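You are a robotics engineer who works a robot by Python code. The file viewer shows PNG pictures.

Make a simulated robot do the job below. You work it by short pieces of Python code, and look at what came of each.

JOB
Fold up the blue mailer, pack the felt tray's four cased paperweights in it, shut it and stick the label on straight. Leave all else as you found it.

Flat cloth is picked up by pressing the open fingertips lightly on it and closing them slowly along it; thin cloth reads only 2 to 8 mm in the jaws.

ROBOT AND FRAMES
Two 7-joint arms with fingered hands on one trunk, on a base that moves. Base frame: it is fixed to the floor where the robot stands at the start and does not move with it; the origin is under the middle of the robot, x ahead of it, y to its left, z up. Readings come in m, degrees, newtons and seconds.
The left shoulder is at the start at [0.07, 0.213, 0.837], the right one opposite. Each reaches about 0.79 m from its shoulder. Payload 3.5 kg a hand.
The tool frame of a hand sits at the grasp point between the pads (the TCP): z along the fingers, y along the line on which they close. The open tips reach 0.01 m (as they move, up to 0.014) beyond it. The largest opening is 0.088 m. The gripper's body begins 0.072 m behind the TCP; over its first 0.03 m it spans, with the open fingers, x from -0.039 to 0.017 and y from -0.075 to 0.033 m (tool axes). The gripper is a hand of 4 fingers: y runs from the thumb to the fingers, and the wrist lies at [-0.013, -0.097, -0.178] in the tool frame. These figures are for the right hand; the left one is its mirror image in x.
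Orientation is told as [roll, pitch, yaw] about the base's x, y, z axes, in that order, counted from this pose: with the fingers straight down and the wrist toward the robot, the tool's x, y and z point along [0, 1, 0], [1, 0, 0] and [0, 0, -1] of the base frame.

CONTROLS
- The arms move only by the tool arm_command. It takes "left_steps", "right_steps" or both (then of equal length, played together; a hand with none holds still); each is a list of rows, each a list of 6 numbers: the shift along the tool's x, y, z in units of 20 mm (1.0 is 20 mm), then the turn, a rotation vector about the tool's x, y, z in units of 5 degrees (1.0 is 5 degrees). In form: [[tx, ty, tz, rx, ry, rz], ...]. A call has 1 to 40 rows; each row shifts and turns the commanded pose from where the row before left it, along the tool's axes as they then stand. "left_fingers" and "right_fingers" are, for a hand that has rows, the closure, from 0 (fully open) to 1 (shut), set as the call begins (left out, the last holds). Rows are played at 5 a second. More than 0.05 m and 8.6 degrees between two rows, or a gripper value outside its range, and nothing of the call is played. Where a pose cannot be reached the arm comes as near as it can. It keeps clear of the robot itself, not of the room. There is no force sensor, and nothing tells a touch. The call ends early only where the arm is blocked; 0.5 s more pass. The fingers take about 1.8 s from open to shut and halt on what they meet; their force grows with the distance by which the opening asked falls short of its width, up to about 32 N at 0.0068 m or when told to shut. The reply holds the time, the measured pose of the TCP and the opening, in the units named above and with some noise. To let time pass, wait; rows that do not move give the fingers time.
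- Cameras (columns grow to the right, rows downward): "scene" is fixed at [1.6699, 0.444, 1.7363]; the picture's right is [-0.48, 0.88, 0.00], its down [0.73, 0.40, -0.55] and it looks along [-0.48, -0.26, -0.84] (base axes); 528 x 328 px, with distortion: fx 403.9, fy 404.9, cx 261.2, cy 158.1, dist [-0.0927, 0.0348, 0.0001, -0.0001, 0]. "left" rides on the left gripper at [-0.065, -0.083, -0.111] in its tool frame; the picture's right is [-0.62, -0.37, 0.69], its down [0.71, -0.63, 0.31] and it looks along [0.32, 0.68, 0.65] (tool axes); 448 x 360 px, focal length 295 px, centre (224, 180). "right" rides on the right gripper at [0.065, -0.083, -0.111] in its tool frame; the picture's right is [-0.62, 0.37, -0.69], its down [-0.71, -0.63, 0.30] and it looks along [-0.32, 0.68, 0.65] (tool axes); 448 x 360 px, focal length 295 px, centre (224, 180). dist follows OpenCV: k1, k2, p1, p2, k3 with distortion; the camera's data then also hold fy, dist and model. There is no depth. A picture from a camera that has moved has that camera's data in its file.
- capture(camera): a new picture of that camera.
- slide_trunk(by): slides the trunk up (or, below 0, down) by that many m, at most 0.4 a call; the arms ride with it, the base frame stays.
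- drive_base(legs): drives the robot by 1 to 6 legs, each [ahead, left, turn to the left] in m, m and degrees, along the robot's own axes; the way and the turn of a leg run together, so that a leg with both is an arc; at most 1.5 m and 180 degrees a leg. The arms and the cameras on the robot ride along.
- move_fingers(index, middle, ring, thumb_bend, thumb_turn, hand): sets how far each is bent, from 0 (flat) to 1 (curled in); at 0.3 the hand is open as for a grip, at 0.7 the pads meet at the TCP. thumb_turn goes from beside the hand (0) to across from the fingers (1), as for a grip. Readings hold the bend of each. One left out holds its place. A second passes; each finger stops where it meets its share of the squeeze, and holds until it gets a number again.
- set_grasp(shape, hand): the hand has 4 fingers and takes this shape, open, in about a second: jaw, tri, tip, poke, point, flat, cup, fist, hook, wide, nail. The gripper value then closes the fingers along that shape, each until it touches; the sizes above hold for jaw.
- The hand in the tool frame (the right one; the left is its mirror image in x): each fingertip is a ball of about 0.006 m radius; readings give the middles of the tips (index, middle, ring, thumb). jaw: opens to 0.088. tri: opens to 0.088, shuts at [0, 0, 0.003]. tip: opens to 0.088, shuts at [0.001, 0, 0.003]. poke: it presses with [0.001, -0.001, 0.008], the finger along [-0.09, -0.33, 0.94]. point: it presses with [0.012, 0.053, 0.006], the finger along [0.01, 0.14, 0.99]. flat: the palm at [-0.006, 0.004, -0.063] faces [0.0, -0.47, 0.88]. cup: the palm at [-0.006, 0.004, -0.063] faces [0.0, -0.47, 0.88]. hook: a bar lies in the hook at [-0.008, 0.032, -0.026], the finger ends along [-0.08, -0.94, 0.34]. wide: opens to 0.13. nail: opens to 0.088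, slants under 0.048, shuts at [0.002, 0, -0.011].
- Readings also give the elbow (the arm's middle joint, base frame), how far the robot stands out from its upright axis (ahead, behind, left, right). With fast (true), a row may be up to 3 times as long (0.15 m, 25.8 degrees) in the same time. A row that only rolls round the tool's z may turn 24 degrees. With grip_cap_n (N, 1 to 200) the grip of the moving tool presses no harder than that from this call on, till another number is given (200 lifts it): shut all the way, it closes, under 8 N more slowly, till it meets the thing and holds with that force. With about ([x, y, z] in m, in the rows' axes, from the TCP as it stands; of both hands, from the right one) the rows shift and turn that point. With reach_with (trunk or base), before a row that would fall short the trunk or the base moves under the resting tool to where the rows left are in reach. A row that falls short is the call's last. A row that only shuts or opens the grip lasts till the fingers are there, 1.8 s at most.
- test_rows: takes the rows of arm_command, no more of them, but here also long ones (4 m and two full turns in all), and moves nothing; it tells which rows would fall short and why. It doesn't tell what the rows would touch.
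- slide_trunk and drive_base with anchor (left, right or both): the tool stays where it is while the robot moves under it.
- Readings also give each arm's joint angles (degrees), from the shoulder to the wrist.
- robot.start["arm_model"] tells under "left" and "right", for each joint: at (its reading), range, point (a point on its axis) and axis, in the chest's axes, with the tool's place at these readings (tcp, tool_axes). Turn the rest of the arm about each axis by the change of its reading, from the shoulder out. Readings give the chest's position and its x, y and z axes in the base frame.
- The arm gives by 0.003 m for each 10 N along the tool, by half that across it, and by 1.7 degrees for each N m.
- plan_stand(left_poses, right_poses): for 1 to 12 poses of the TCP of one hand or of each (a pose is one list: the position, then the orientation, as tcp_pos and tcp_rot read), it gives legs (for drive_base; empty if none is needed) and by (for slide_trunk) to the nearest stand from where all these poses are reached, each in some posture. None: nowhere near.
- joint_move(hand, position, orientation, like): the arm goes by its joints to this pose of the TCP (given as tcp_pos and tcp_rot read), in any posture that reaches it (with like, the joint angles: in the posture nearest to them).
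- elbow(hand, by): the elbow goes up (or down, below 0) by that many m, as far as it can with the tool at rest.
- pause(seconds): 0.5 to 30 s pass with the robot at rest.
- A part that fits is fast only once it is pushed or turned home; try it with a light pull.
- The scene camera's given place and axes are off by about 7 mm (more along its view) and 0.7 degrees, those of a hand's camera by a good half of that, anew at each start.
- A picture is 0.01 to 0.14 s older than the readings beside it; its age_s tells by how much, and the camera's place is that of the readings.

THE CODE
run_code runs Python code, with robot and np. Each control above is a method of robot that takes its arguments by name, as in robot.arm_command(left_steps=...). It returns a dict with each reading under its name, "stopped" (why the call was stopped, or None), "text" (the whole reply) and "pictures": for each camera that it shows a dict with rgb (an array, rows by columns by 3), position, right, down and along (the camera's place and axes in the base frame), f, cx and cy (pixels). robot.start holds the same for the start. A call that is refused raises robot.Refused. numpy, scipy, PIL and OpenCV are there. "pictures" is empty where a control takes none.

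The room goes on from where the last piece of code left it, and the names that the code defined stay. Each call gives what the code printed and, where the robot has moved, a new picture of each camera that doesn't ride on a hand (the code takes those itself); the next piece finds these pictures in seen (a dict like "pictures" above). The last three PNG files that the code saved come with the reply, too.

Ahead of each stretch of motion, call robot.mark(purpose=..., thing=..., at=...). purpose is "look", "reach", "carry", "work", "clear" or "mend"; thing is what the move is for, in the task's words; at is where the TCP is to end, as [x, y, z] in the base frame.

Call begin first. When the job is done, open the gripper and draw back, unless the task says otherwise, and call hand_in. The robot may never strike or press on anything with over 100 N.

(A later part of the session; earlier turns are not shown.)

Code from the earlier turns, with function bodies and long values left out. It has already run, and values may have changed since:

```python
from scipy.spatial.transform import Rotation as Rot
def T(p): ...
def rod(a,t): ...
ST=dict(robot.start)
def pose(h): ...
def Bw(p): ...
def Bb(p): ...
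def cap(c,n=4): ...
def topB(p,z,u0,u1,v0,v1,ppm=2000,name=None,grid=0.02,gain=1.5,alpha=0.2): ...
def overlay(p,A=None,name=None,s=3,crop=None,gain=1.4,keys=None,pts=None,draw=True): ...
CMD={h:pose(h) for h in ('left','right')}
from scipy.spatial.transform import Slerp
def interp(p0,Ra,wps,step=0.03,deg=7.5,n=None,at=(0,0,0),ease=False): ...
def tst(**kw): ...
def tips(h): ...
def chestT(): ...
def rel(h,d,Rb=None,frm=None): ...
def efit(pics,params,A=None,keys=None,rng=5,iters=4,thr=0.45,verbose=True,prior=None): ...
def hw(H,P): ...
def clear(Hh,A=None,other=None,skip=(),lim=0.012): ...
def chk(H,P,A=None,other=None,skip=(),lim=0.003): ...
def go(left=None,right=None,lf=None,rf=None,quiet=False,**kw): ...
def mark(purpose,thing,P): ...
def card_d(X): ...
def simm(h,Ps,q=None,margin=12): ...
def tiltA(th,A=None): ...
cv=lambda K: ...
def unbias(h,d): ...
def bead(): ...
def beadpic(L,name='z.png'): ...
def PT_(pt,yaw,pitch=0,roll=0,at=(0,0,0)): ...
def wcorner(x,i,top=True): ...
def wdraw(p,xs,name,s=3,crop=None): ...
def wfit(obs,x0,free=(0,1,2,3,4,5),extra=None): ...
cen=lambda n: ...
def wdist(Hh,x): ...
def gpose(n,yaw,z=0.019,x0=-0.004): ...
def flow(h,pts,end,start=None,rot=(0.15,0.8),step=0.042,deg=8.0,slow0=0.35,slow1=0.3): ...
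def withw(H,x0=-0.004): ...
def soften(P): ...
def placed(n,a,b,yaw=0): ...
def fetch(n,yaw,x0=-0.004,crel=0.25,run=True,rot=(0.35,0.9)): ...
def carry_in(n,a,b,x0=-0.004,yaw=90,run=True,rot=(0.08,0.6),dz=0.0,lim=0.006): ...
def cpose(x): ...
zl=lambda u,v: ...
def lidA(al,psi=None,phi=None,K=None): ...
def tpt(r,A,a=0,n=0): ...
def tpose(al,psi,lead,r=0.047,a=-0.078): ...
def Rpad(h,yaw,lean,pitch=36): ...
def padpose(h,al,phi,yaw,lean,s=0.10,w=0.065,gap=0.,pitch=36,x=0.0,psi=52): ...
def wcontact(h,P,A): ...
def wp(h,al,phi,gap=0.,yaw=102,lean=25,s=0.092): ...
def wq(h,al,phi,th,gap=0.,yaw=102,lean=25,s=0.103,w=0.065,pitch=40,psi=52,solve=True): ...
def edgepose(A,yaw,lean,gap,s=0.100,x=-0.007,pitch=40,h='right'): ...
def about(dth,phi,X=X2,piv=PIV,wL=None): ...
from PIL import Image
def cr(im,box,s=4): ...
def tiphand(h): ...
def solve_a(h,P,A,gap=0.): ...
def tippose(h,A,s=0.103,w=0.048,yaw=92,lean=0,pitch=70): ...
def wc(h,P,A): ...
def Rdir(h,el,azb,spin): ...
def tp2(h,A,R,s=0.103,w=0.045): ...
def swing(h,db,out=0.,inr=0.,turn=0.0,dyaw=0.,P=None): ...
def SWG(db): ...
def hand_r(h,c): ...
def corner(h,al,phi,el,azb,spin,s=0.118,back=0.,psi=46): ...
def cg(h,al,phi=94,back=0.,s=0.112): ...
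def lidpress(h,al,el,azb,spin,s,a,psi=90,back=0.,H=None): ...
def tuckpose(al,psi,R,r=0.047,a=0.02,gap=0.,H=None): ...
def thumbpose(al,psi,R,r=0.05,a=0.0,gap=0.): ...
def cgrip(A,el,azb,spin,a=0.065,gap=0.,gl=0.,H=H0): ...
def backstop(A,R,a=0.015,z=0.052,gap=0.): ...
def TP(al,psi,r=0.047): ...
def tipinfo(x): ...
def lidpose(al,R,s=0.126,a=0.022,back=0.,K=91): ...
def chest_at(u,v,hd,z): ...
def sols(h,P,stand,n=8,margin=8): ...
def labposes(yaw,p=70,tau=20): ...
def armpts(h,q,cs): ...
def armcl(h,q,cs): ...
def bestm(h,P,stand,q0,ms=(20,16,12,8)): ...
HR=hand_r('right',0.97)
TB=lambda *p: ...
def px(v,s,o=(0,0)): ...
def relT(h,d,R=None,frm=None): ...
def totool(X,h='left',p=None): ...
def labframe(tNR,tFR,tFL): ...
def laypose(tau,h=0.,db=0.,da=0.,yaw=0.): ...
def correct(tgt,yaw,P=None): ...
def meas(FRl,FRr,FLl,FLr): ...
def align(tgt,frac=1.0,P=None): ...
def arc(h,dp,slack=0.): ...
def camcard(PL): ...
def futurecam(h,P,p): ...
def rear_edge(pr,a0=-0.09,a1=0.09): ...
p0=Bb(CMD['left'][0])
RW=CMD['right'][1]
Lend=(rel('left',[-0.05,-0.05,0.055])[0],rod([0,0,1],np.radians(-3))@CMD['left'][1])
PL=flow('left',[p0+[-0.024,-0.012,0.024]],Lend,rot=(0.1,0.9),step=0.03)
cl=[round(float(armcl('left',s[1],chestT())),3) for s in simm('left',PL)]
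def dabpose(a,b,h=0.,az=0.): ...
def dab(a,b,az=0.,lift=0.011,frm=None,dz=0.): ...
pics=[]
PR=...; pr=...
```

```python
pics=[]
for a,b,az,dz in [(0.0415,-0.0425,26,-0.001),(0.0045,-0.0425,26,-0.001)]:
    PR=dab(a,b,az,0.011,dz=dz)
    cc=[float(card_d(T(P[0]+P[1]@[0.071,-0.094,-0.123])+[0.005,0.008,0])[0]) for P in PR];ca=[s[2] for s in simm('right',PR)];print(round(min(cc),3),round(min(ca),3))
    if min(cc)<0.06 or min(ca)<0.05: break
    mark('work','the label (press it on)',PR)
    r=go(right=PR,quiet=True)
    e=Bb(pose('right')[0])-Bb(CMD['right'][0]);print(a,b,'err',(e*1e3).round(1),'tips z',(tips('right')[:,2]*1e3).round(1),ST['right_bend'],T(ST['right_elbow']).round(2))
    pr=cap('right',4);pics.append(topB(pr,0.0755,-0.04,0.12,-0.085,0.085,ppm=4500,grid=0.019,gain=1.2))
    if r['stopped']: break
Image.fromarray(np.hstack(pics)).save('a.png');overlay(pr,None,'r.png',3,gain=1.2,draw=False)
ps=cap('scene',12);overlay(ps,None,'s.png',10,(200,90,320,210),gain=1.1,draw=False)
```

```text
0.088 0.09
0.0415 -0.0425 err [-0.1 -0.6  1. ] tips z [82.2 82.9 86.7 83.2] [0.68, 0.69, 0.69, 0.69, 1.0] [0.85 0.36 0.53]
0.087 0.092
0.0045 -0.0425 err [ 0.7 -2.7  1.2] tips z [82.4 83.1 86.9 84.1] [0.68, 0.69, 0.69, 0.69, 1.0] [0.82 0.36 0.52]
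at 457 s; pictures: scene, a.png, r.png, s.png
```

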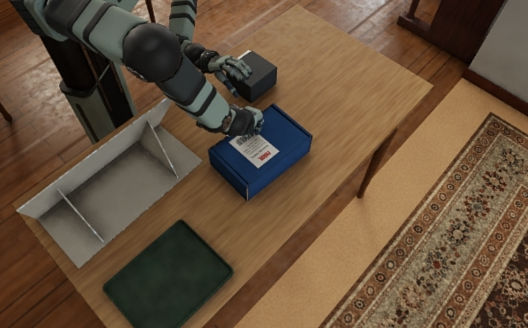

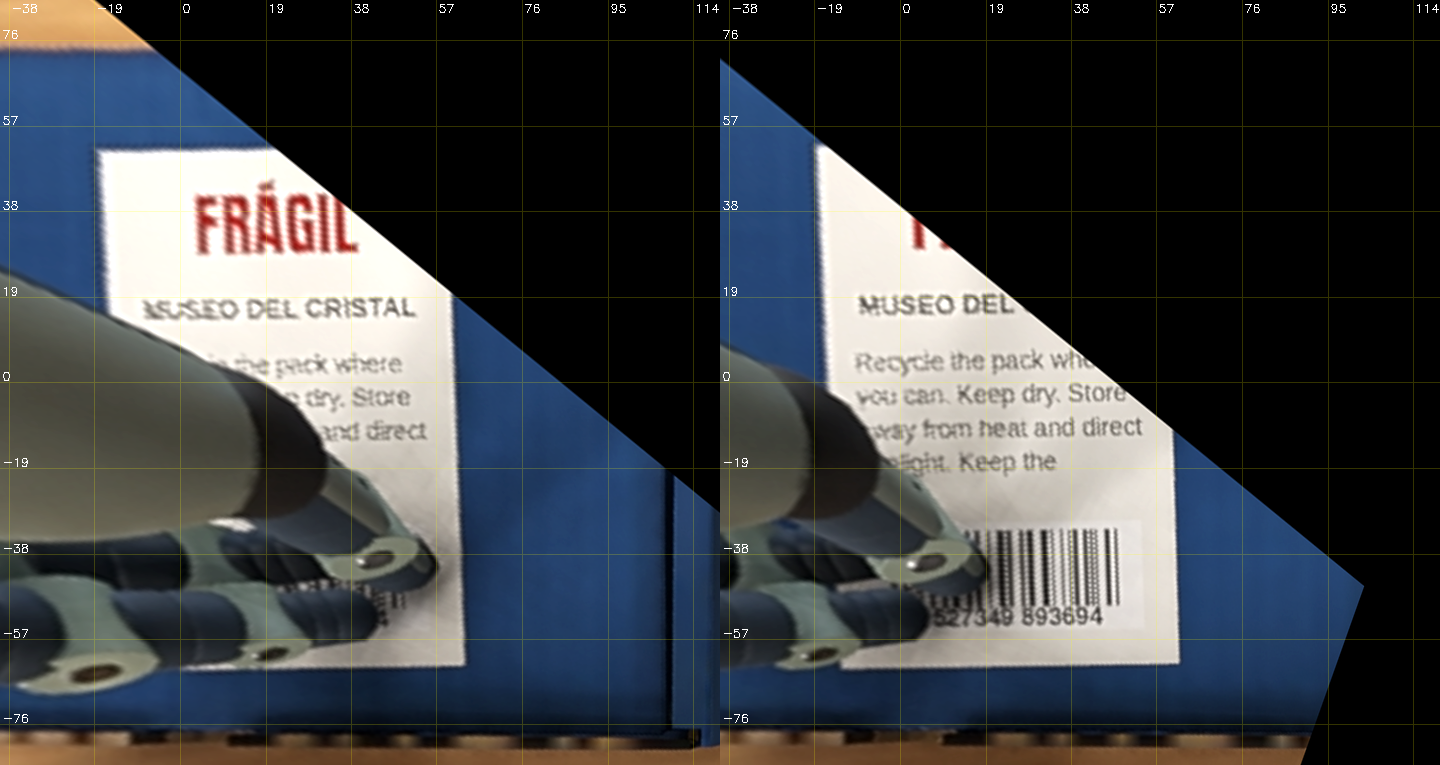

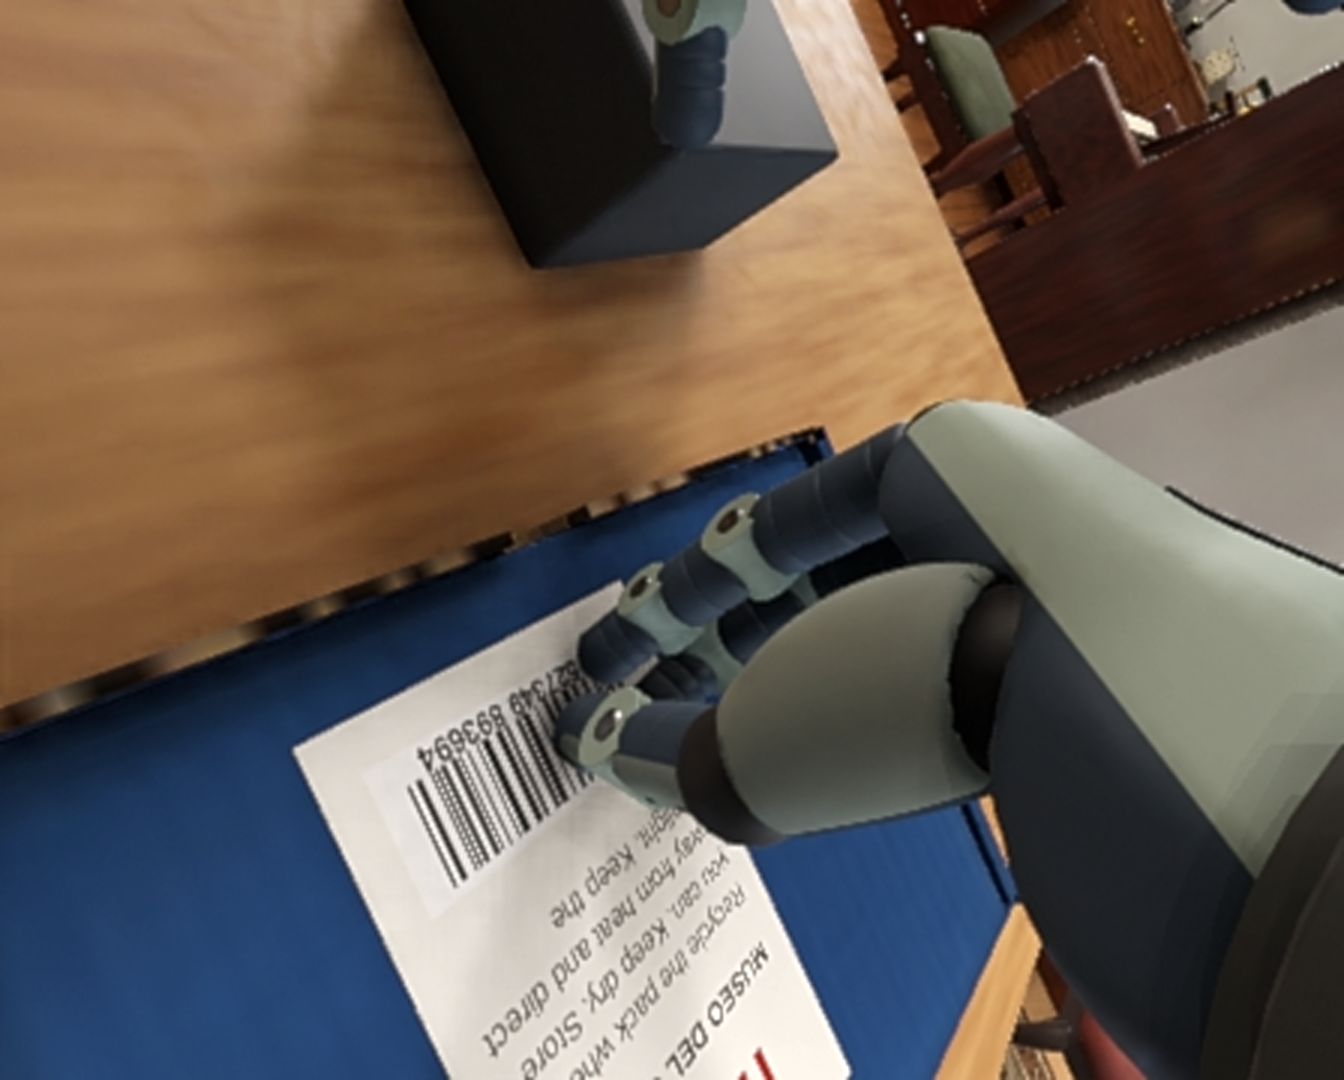

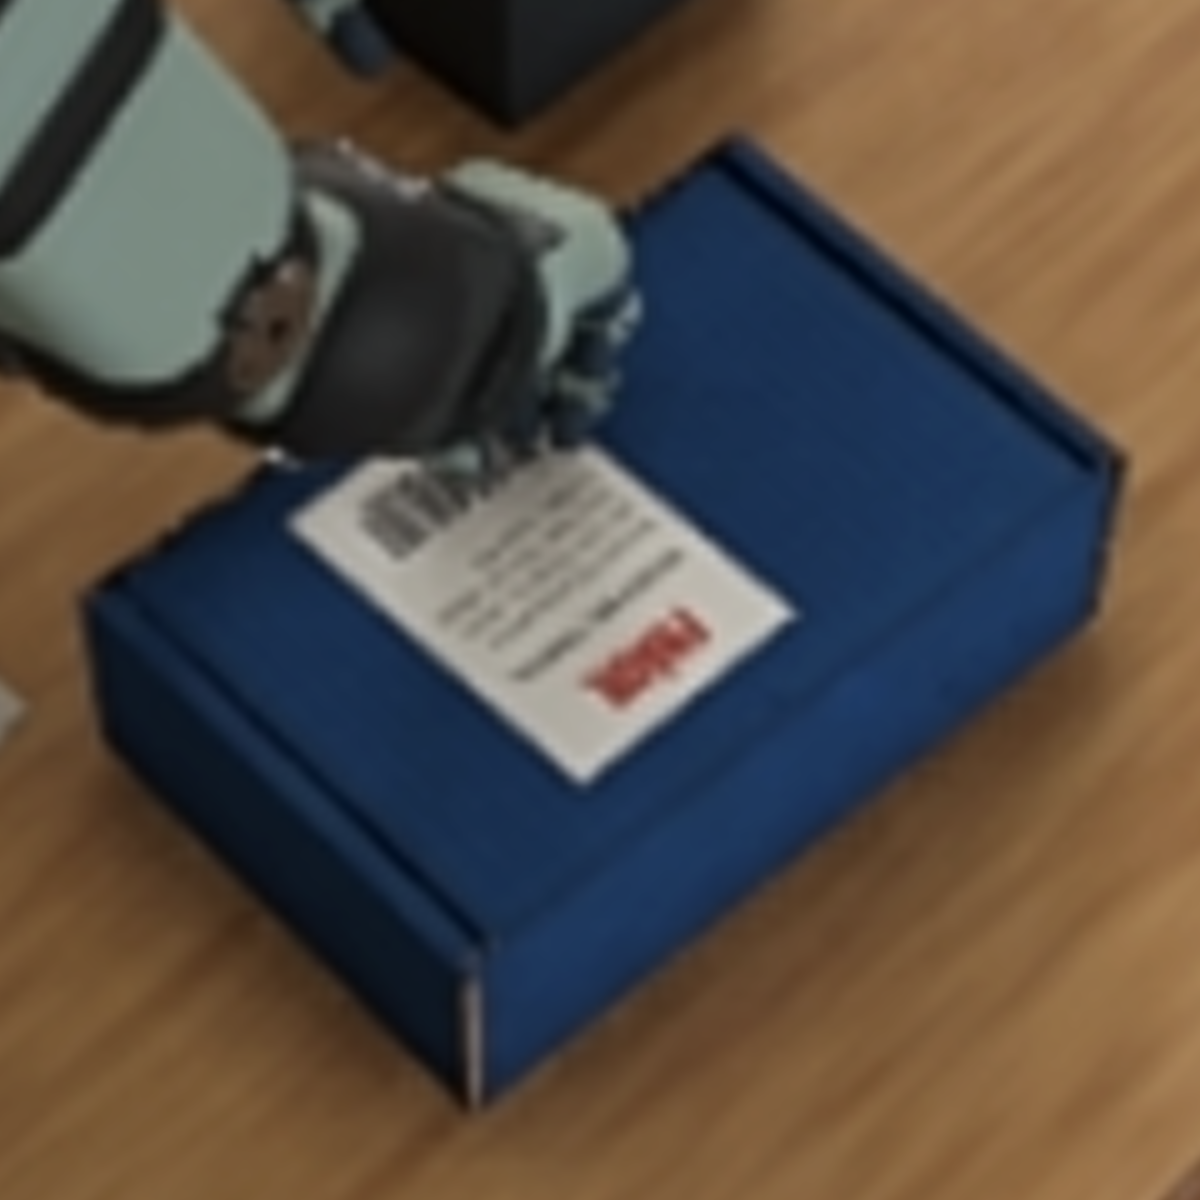

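```python
pr0=cap('right',6);ps0=cap('scene',16)
PR=interp(*CMD['right'],[rel('right',[0,0.008,0.0006])],n=4)
mark('work','the label (light rub to check that it holds)',PR)
go(right=PR)
pr=cap('right',6);ps=cap('scene',16)
A_=topB(pr0,0.0755,-0.04,0.1,-0.09,0.05,ppm=5500,grid=0.019,gain=1.1);B_=topB(pr,0.0755,-0.04,0.1,-0.09,0.05,ppm=5500,grid=0.019,gain=1.1)
Image.fromarray(np.hstack([A_,B_])).save('a.png');overlay(pr,None,'r.png',3,gain=1.2,draw=False)
for q in (ps0,ps): efit([q],['da','db','dth'],rng=3,iters=4)
Image.fromarray(np.hstack([overlay(q,None,None,7,(200,90,320,210),gain=1.1,draw=False) for q in (ps0,ps)])).save('s.png')
```

```text
left tcp [-0.0396 -0.1261  0.1667] err mm [-1.1 -1.9  2.7] deg [ 0.2  0.2 -0. ] gap 0.0831 bend [0.3, 0.3, 0.3, 0.34, 0.97] 
   tips [[-34.9, -107.5, 211.5], [-48.2, -105.3, 212.1], [-62.4, -110.0, 214.4], [-40.6, -143.4, 118.9]] q [10.5, 23.9, 95.5, 98.0, -59.1, -14.2, -161.6] elbow [-0.18 -0.54  0.22]
right tcp [ 0.008  -0.0379  0.0861] err mm [ 1.  -2.9  0.5] deg [-0.1  0.1 -0.1] gap 0.0016 bend [0.68, 0.69, 0.69, 0.69, 1.0] 
   tips [[2.9, -45.3, 82.4], [-2.7, -33.3, 83.0], [-8.5, -19.3, 86.8], [13.8, -34.1, 83.5]] q [101.8, 22.8, 16.3, 95.9, -17.8, -11.1, -98.4] elbow [ 0.23 -0.02  0.52]
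t 458.0 chest z 1.2743
{'da': (0.5, 0.4), 'db': (-1.2, 0.2), 'dth': (-0.8, 0.2)} n [400] med 0.74
{'da': (0.5, 0.3), 'db': (-1.2, 0.2), 'dth': (-0.9, 0.2)} n [409] med 0.77
at 458 s; pictures: scene, a.png, r.png, s.png
```

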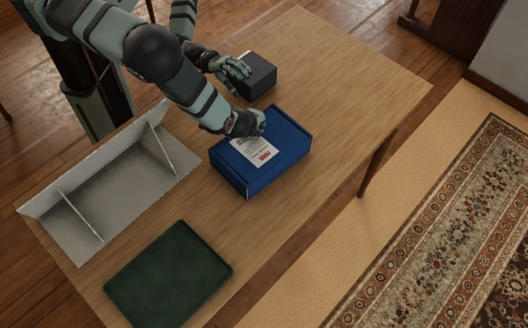

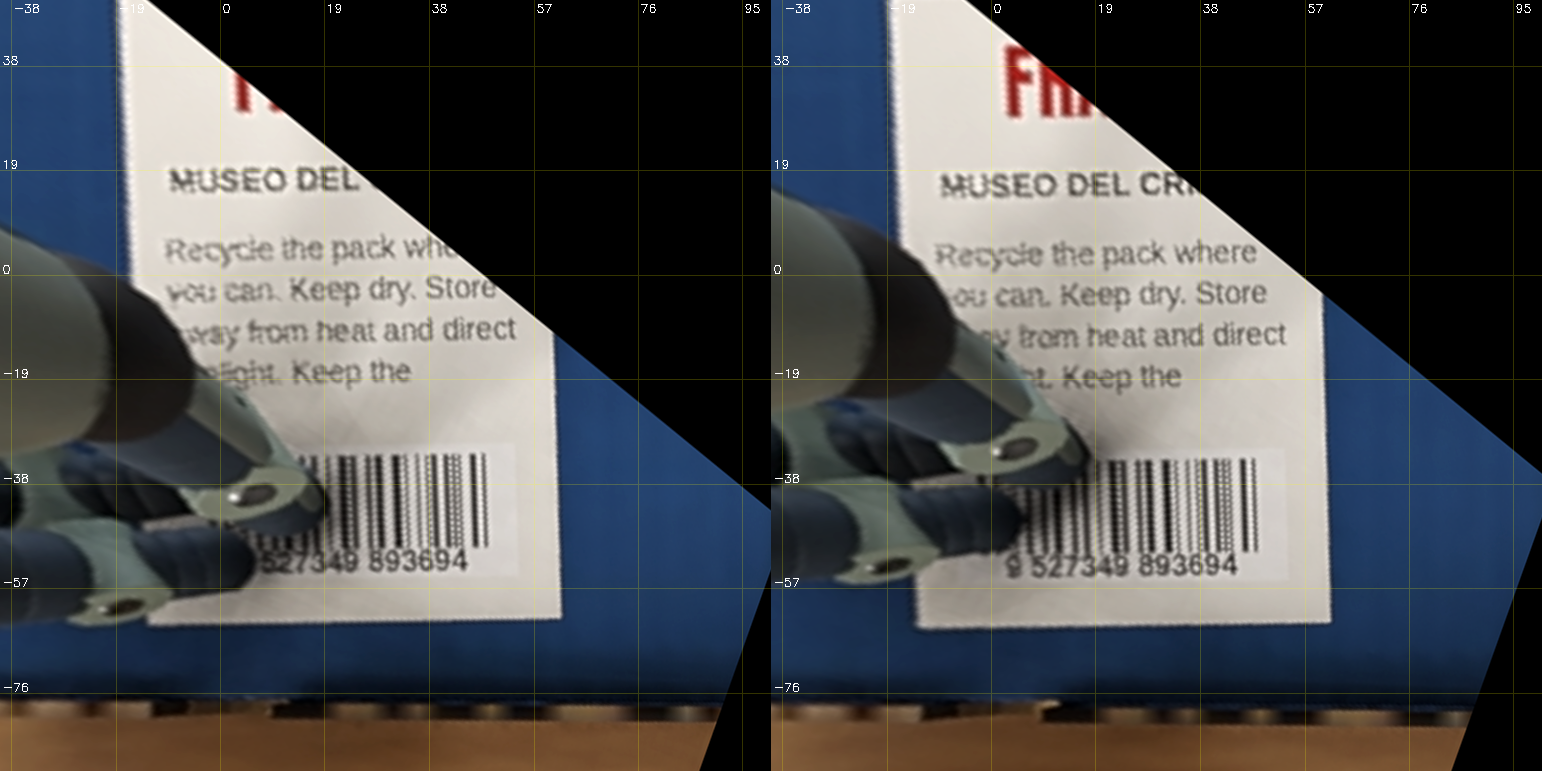

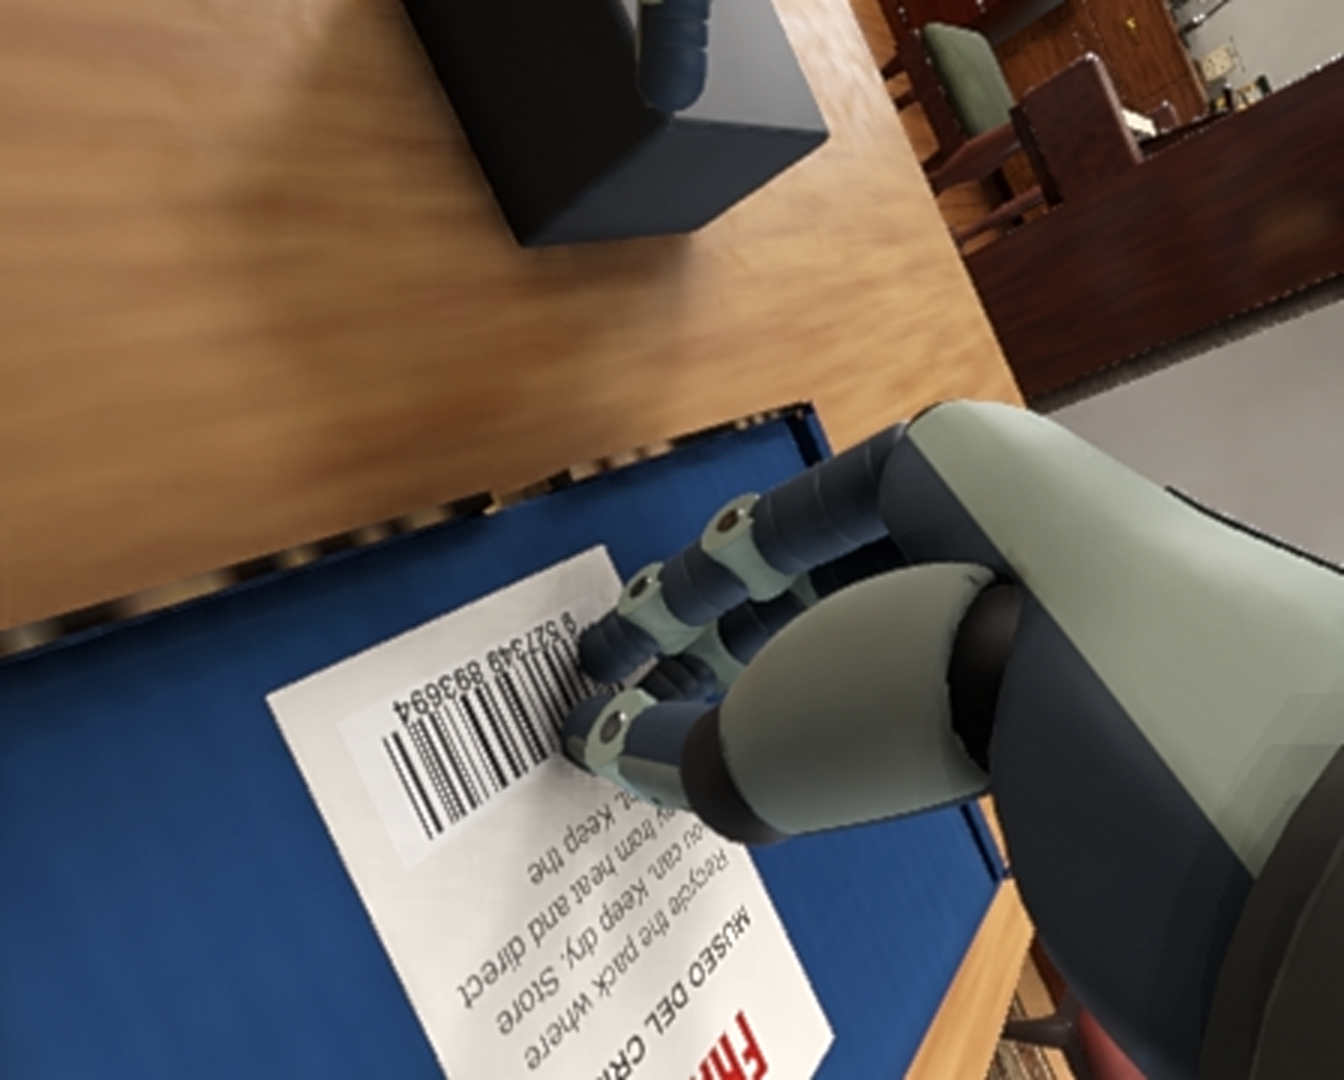

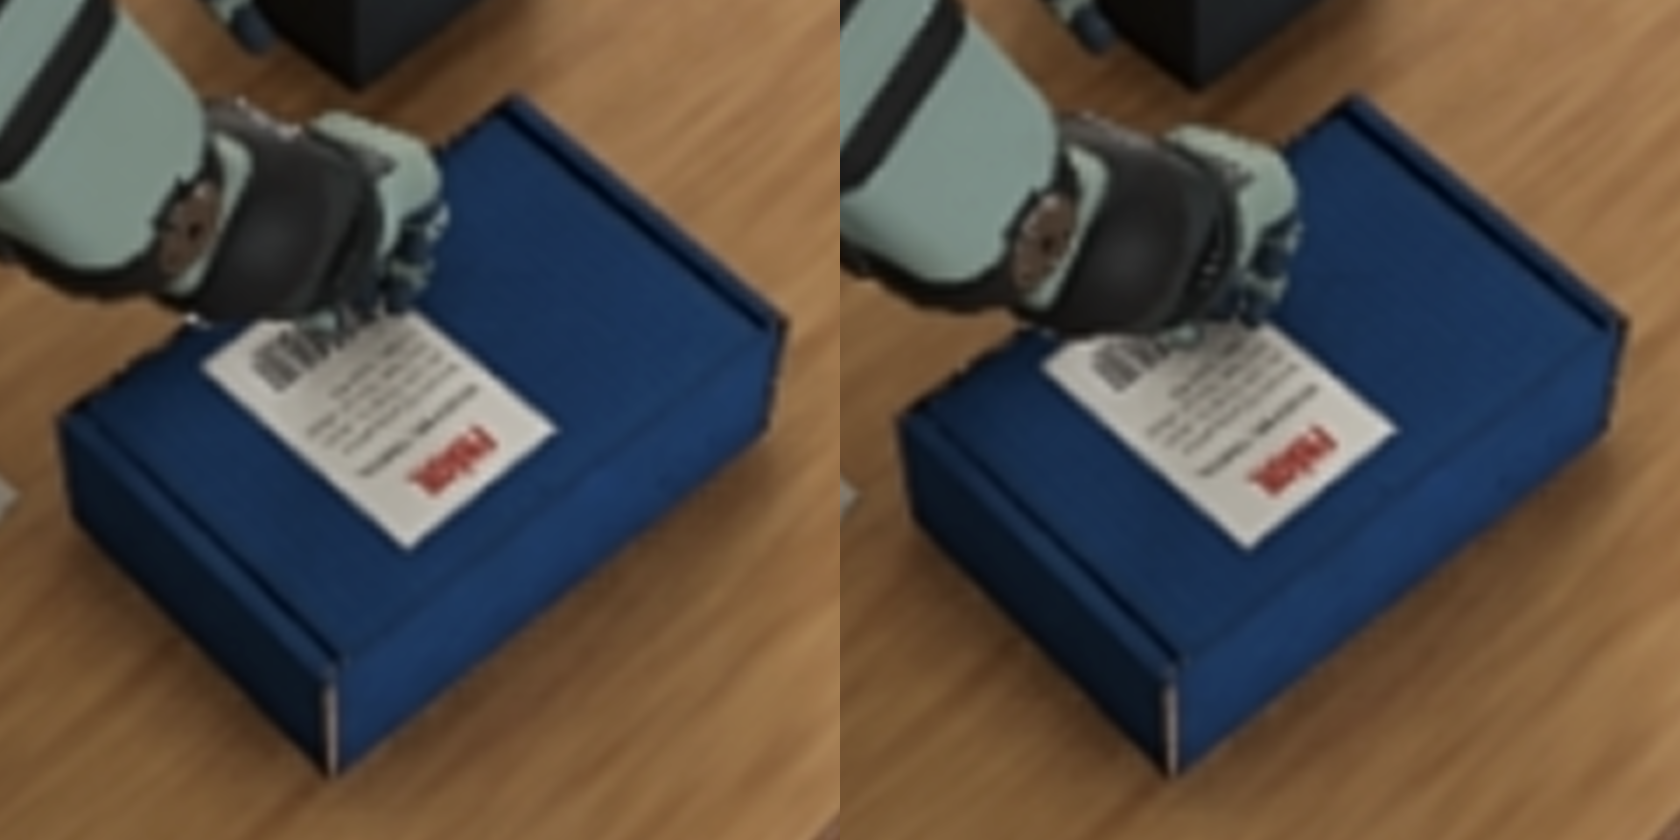

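```python
def rubpose(a,b,az=26,over=0.0008):
    return dabpose(a,b,-over-0.0011*np.clip((0.03-b)/0.075,0,1),az)
PR=[rubpose(0.0045,-0.033)]+[rubpose(0.004-0.002*(b+0.033)/0.07,b,26-6*(b+0.033)/0.07) for b in (-0.024,-0.011,0.003,0.017,0.029,0.035)]
print([round(s[0],4) for s in simm('right',PR)],[round(s[2],3) for s in simm('right',PR)])
mark('work','the label (rub it down)',PR)
go(right=PR)
pr=cap('right',6);ps=cap('scene',12)
Image.fromarray(topB(pr,0.076,-0.06,0.12,-0.09,0.09,ppm=6000,grid=0.019,gain=1.1)).save('a.png');overlay(pr,None,'r.png',3,gain=1.2,draw=False)
efit([ps],['da','db','dth'],rng=3,iters=4)
```

```text
[np.float64(0.0001), np.float64(0.0001), np.float64(0.0003), np.float64(0.0), np.float64(0.0), np.float64(0.0003), np.float64(0.0001)] [np.float64(0.101), np.float64(0.108), np.float64(0.117), np.float64(0.126), np.float64(0.135), np.float64(0.142), np.float64(0.145)]
left tcp [-0.0396 -0.1263  0.1667] err mm [-1.2 -2.2  2.7] deg [ 0.2  0.2 -0. ] gap 0.0831 bend [0.3, 0.3, 0.3, 0.34, 0.97] 
   tips [[-35.0, -107.8, 211.5], [-48.2, -105.5, 212.1], [-62.4, -110.3, 214.4], [-40.6, -143.6, 118.9]] q [10.5, 23.9, 95.5, 98.0, -59.1, -14.1, -161.5] elbow [-0.18 -0.54  0.22]
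right tcp [0.0025 0.0303 0.0892] err mm [-1.9 -4.   2.2] deg [-0.1 -0.2  0.3] gap 0.0024 bend [0.68, 0.69, 0.69, 0.68, 1.0] 
   tips [[-3.2, 23.3, 85.4], [-7.6, 35.9, 86.1], [-12.1, 50.3, 89.8], [11.5, 33.9, 86.0]] q [98.8, 24.1, 17.6, 81.5, -18.1, -20.0, -92.1] elbow [ 0.23 -0.02  0.51]
t 459.8 chest z 1.2732
{'da': (0.4, 0.4), 'db': (-1.4, 0.2), 'dth': (-0.8, 0.2)} n [408] med 0.8
at 460 s; pictures: scene, a.png, r.png
```

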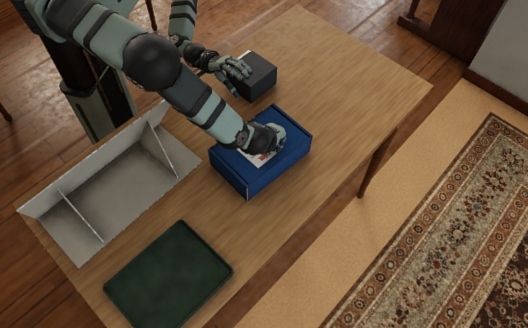

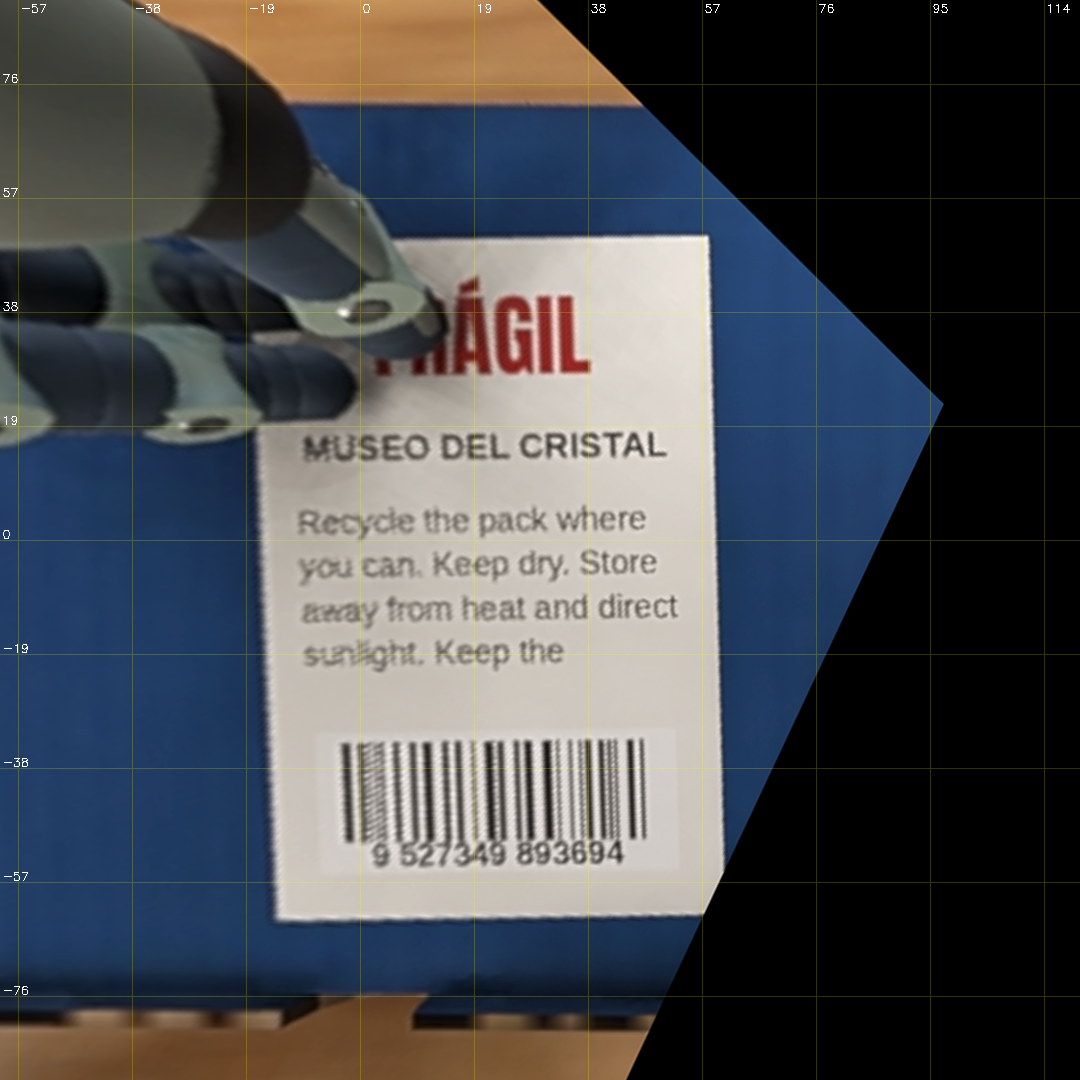

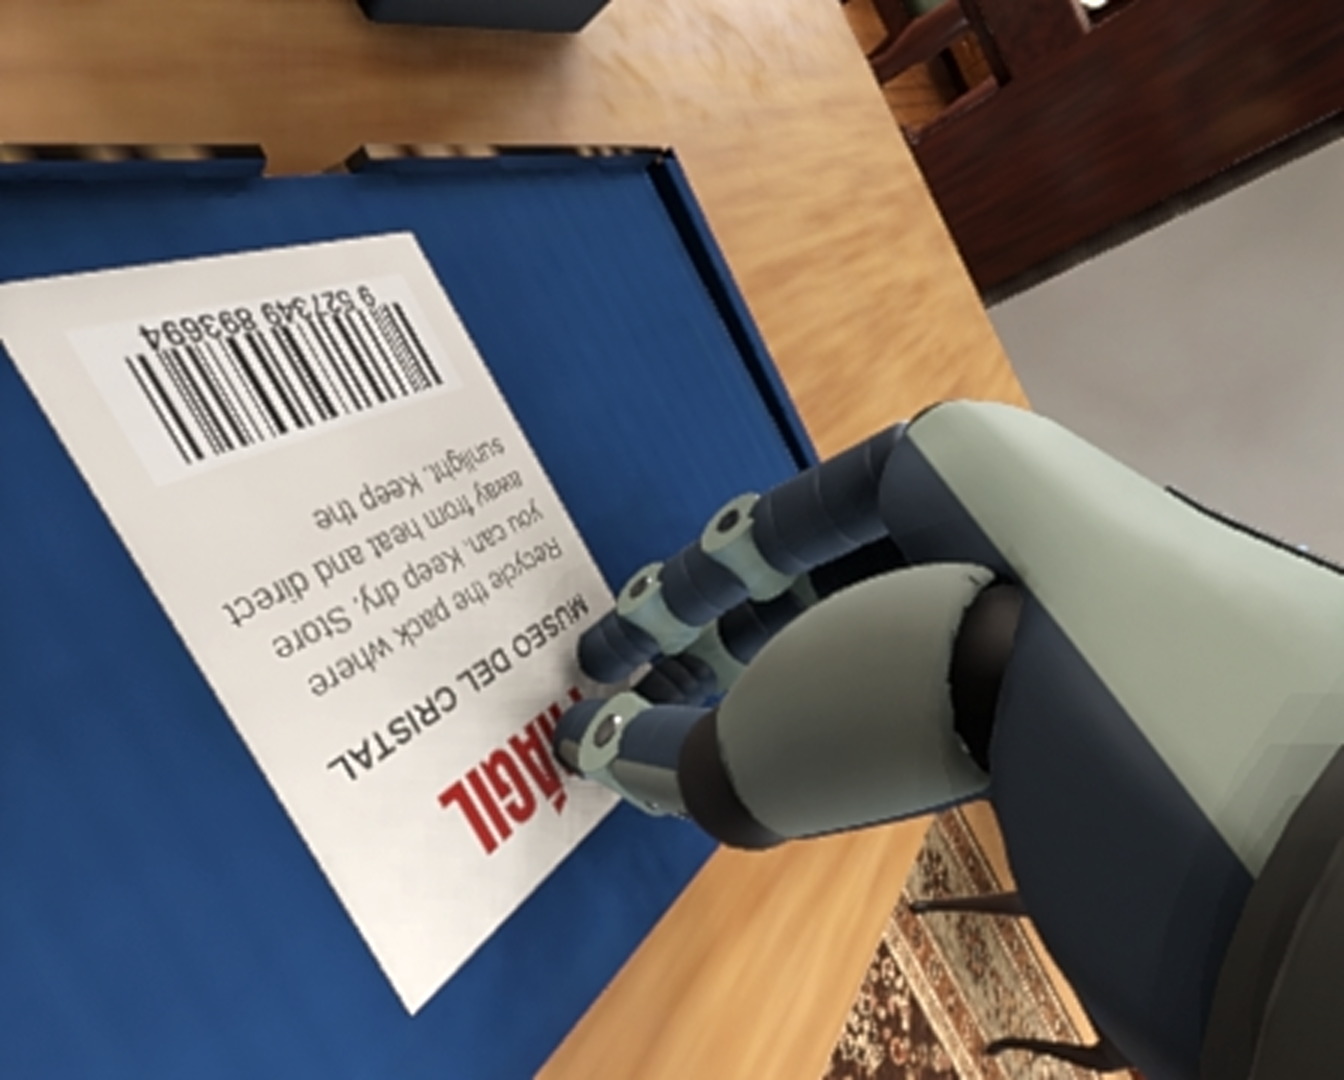

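```python
PR=[rubpose(a,b,az) for a,b,az in [(0.008,0.037,20),(0.020,0.038,20),(0.033,0.037,20),(0.0405,0.031,20),(0.0415,0.019,21),(0.042,0.005,22.5),(0.042,-0.009,24),(0.0425,-0.023,25),(0.043,-0.036,26),(0.043,-0.044,26)]]
print(max(s[0] for s in simm('right',PR)),min(s[2] for s in simm('right',PR)),min(float(card_d(T(P[0]+P[1]@[0.071,-0.094,-0.123])+[0.005,0.008,0])[0]) for P in PR))
mark('work','the label (rub it down)',PR)
go(right=PR)
pr=cap('right',6);ps=cap('scene',12)
Image.fromarray(topB(pr,0.0755,-0.06,0.12,-0.09,0.09,ppm=6000,grid=0.019,gain=1.1)).save('a.png');overlay(pr,None,'r.png',3,gain=1.2,draw=False)
efit([ps],['da','db','dth'],rng=3,iters=4);overlay(ps,None,'s.png',10,(200,90,320,210),gain=1.1,draw=False)
```

```text
0.00029733480957296147 0.08874880706180015 0.09060607593841645
left tcp [-0.0394 -0.1258  0.1665] err mm [-0.9 -1.7  2.5] deg [ 0.2  0.2 -0. ] gap 0.0831 bend [0.3, 0.3, 0.3, 0.34, 0.97] 
   tips [[-34.7, -107.3, 211.3], [-47.9, -105.0, 211.9], [-62.1, -109.7, 214.2], [-40.3, -143.1, 118.7]] q [10.5, 24.0, 95.5, 98.4, -59.1, -13.9, -161.8] elbow [-0.18 -0.54  0.22]
right tcp [ 0.0454 -0.0439  0.0858] err mm [-0.1  0.6  1.8] deg [ 0.2 -0.1  0. ] gap 0.0019 bend [0.68, 0.69, 0.69, 0.69, 1.0] 
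   tips [[40.3, -51.4, 82.0], [34.7, -39.3, 82.7], [28.9, -25.4, 86.5], [53.0, -41.0, 81.9]] q [104.1, 27.1, 12.6, 101.5, -18.9, -10.0, -103.4] elbow [ 0.25 -0.02  0.53]
t 462.3 chest z 1.2719
{'da': (0.5, 0.4), 'db': (-1.4, 0.2), 'dth': (-0.7, 0.2)} n [396] med 0.78
at 462 s; pictures: scene, a.png, r.png, s.png
```

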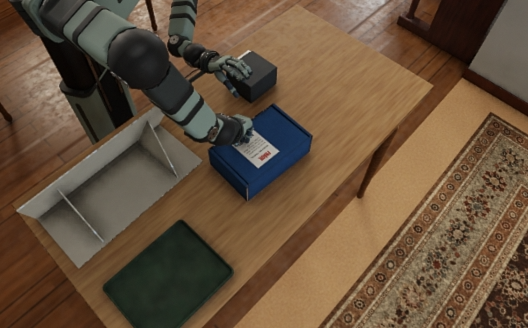

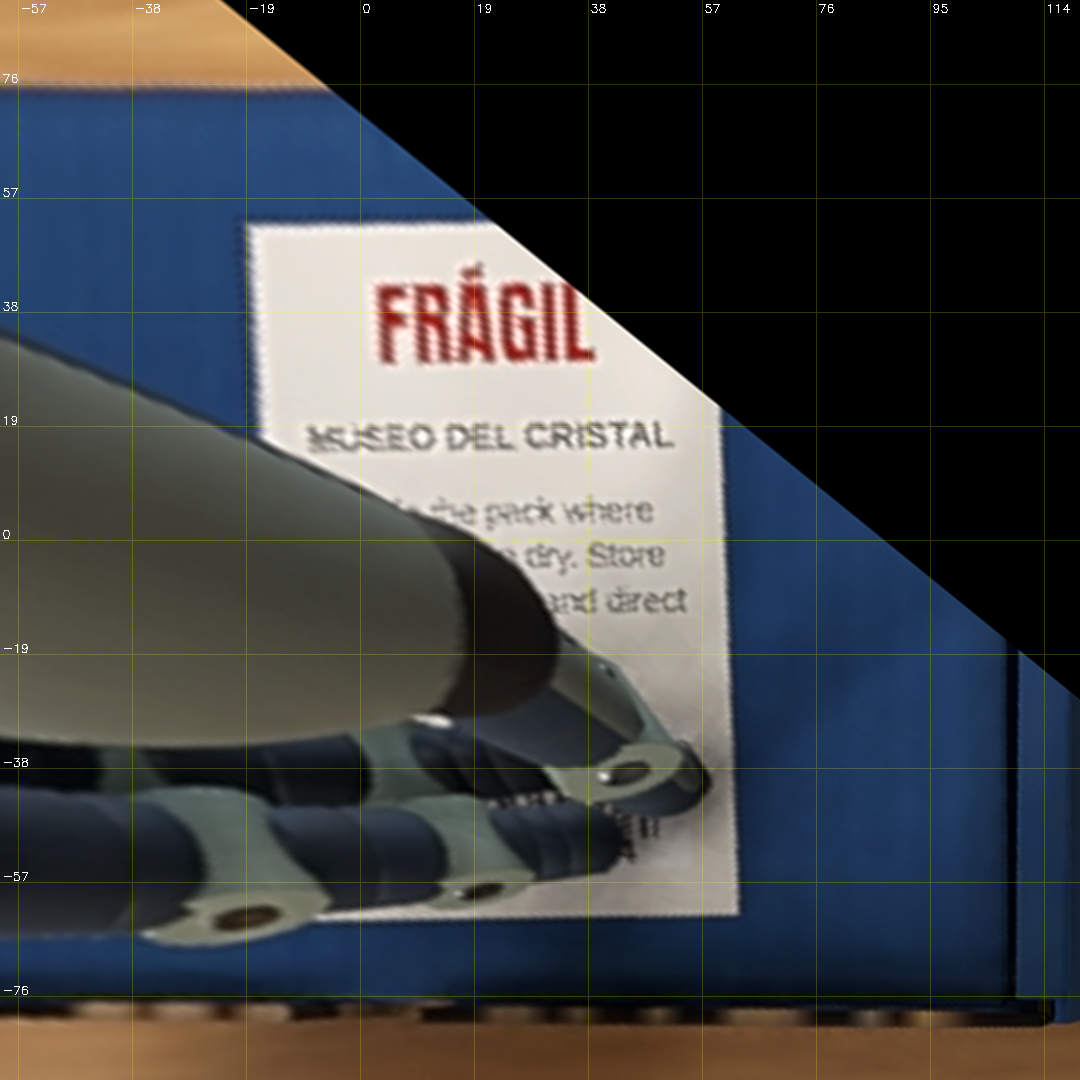

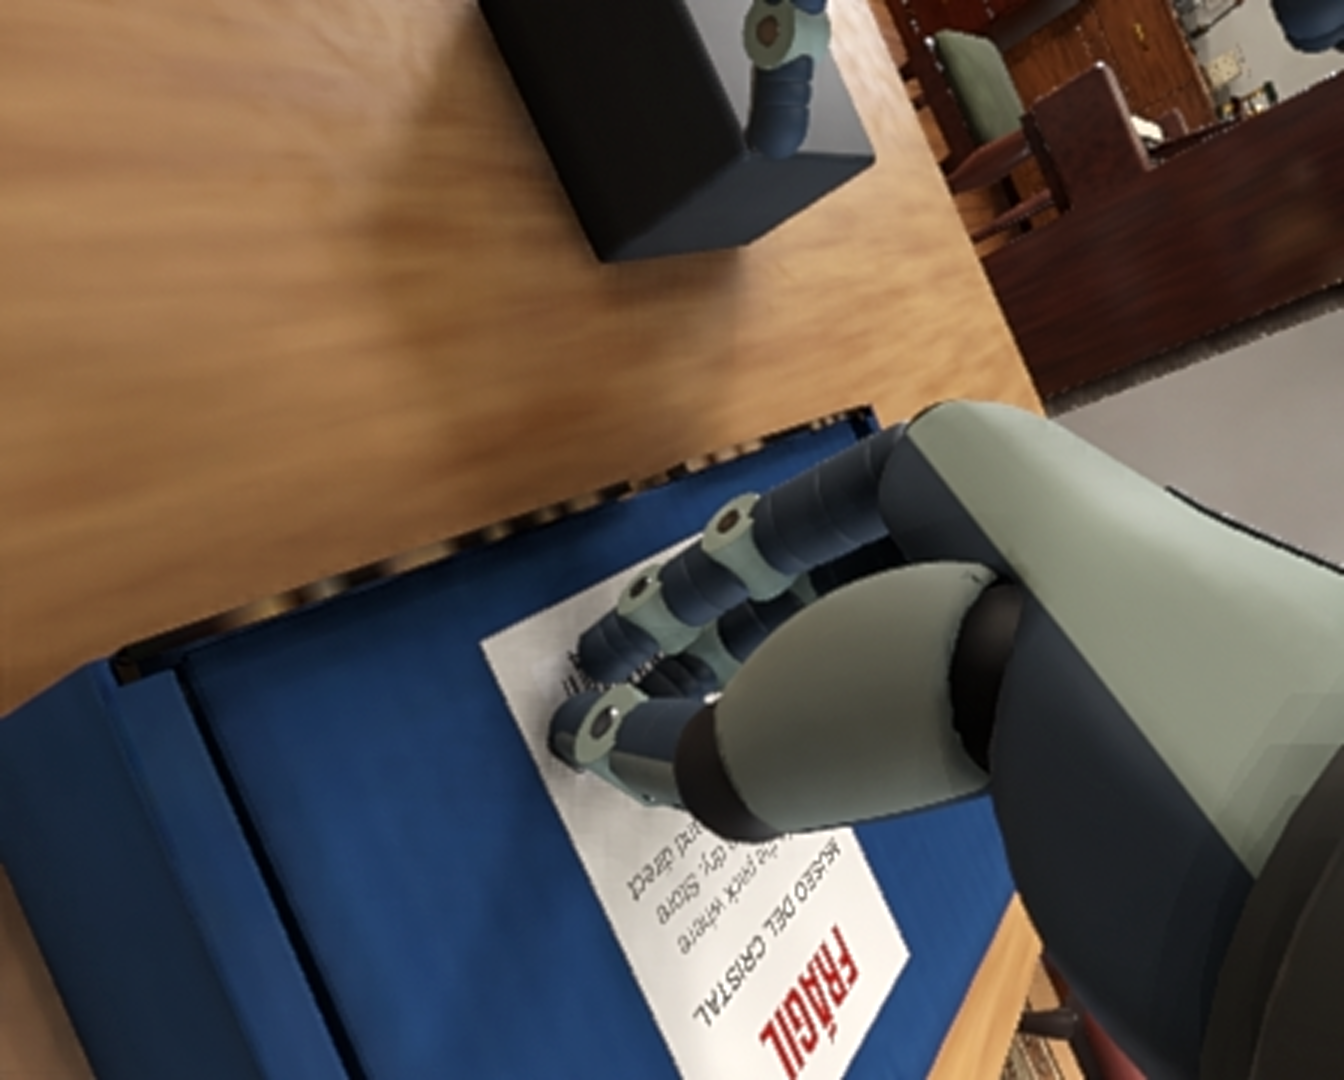

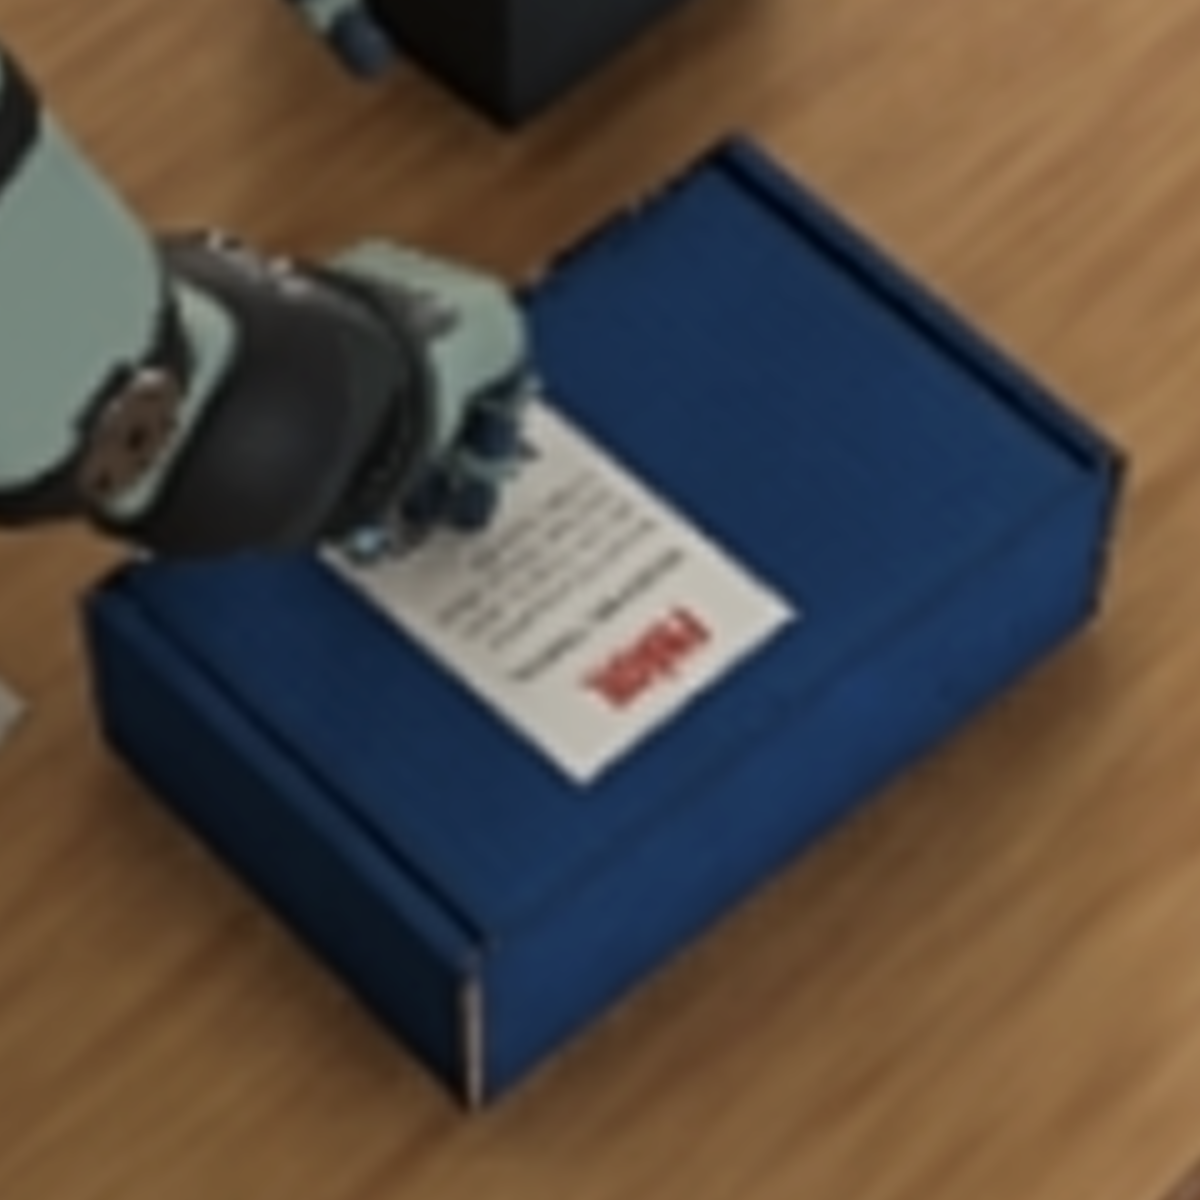

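```python
p0=Bb(CMD['right'][0])
Rend=(Bw([0.085,-0.005,0.235]),CMD['right'][1])
PR=flow('right',[p0+[0.001,0.002,0.03],p0+[0.015,0.018,0.09]],Rend,step=0.035)
PL=interp(*CMD['left'],[rel('left',[-0.015,-0.05,0.06])],n=len(PR),ease=True)
sr=simm('right',PR);print(len(PR),max(s[0] for s in sr),min(s[2] for s in sr),min(float(card_d(T(P[0]+P[1]@[0.071,-0.094,-0.123])+[0.005,0.008,0])[0]) for P in PR),min(camcard(PL)),min(armcl('left',s[1],chestT()) for s in simm('left',PL)))
if tst(left=PL,right=PR):
    mark('clear','the shut and labelled mailer',PR)
    go(left=PL,right=PR,rf=0.0)
    pr=cap('right',8);ps=cap('scene',16)
    Image.fromarray(topB(pr,0.076,-0.14,0.14,-0.1,0.1,ppm=4500,grid=0.02,gain=1.1)).save('a.png');overlay(pr,None,'r.png',3,gain=1.2,draw=False)
    overlay(ps,None,'s.png',3,gain=1.2,draw=False)
```

```text
7 0.0002946068323572411 0.09074991194500255 0.07602269303431328 0.107 0.045019841786800546
every row is in reach
left tcp [-0.0553 -0.1756  0.2282] err mm [-1.9 -1.4  4.2] deg [-0.   0.2 -0. ] gap 0.0831 bend [0.3, 0.3, 0.3, 0.34, 0.97] 
   tips [[-50.7, -156.9, 273.0], [-63.9, -154.6, 273.6], [-78.1, -159.3, 275.8], [-56.3, -193.0, 180.5]] q [9.3, 35.9, 92.3, 120.2, -60.5, -10.2, -171.3] elbow [-0.23 -0.58  0.24]
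right tcp [ 0.085  -0.0052  0.2345] err mm [-0.  -0.2 -0.5] deg [-0.2 -0.2  0.3] gap 0.085 bend [0.32, 0.3, 0.31, 0.3, 0.97] 
   tips [[43.4, -31.8, 233.0], [35.6, -16.3, 232.4], [29.5, -5.3, 236.4], [129.7, 15.7, 232.3]] q [135.0, 33.6, 2.0, 111.9, -14.3, -26.8, -99.3] elbow [ 0.32 -0.06  0.65]
t 464.5 chest z 1.272
at 465 s; pictures: scene, a.png, r.png, s.png
```

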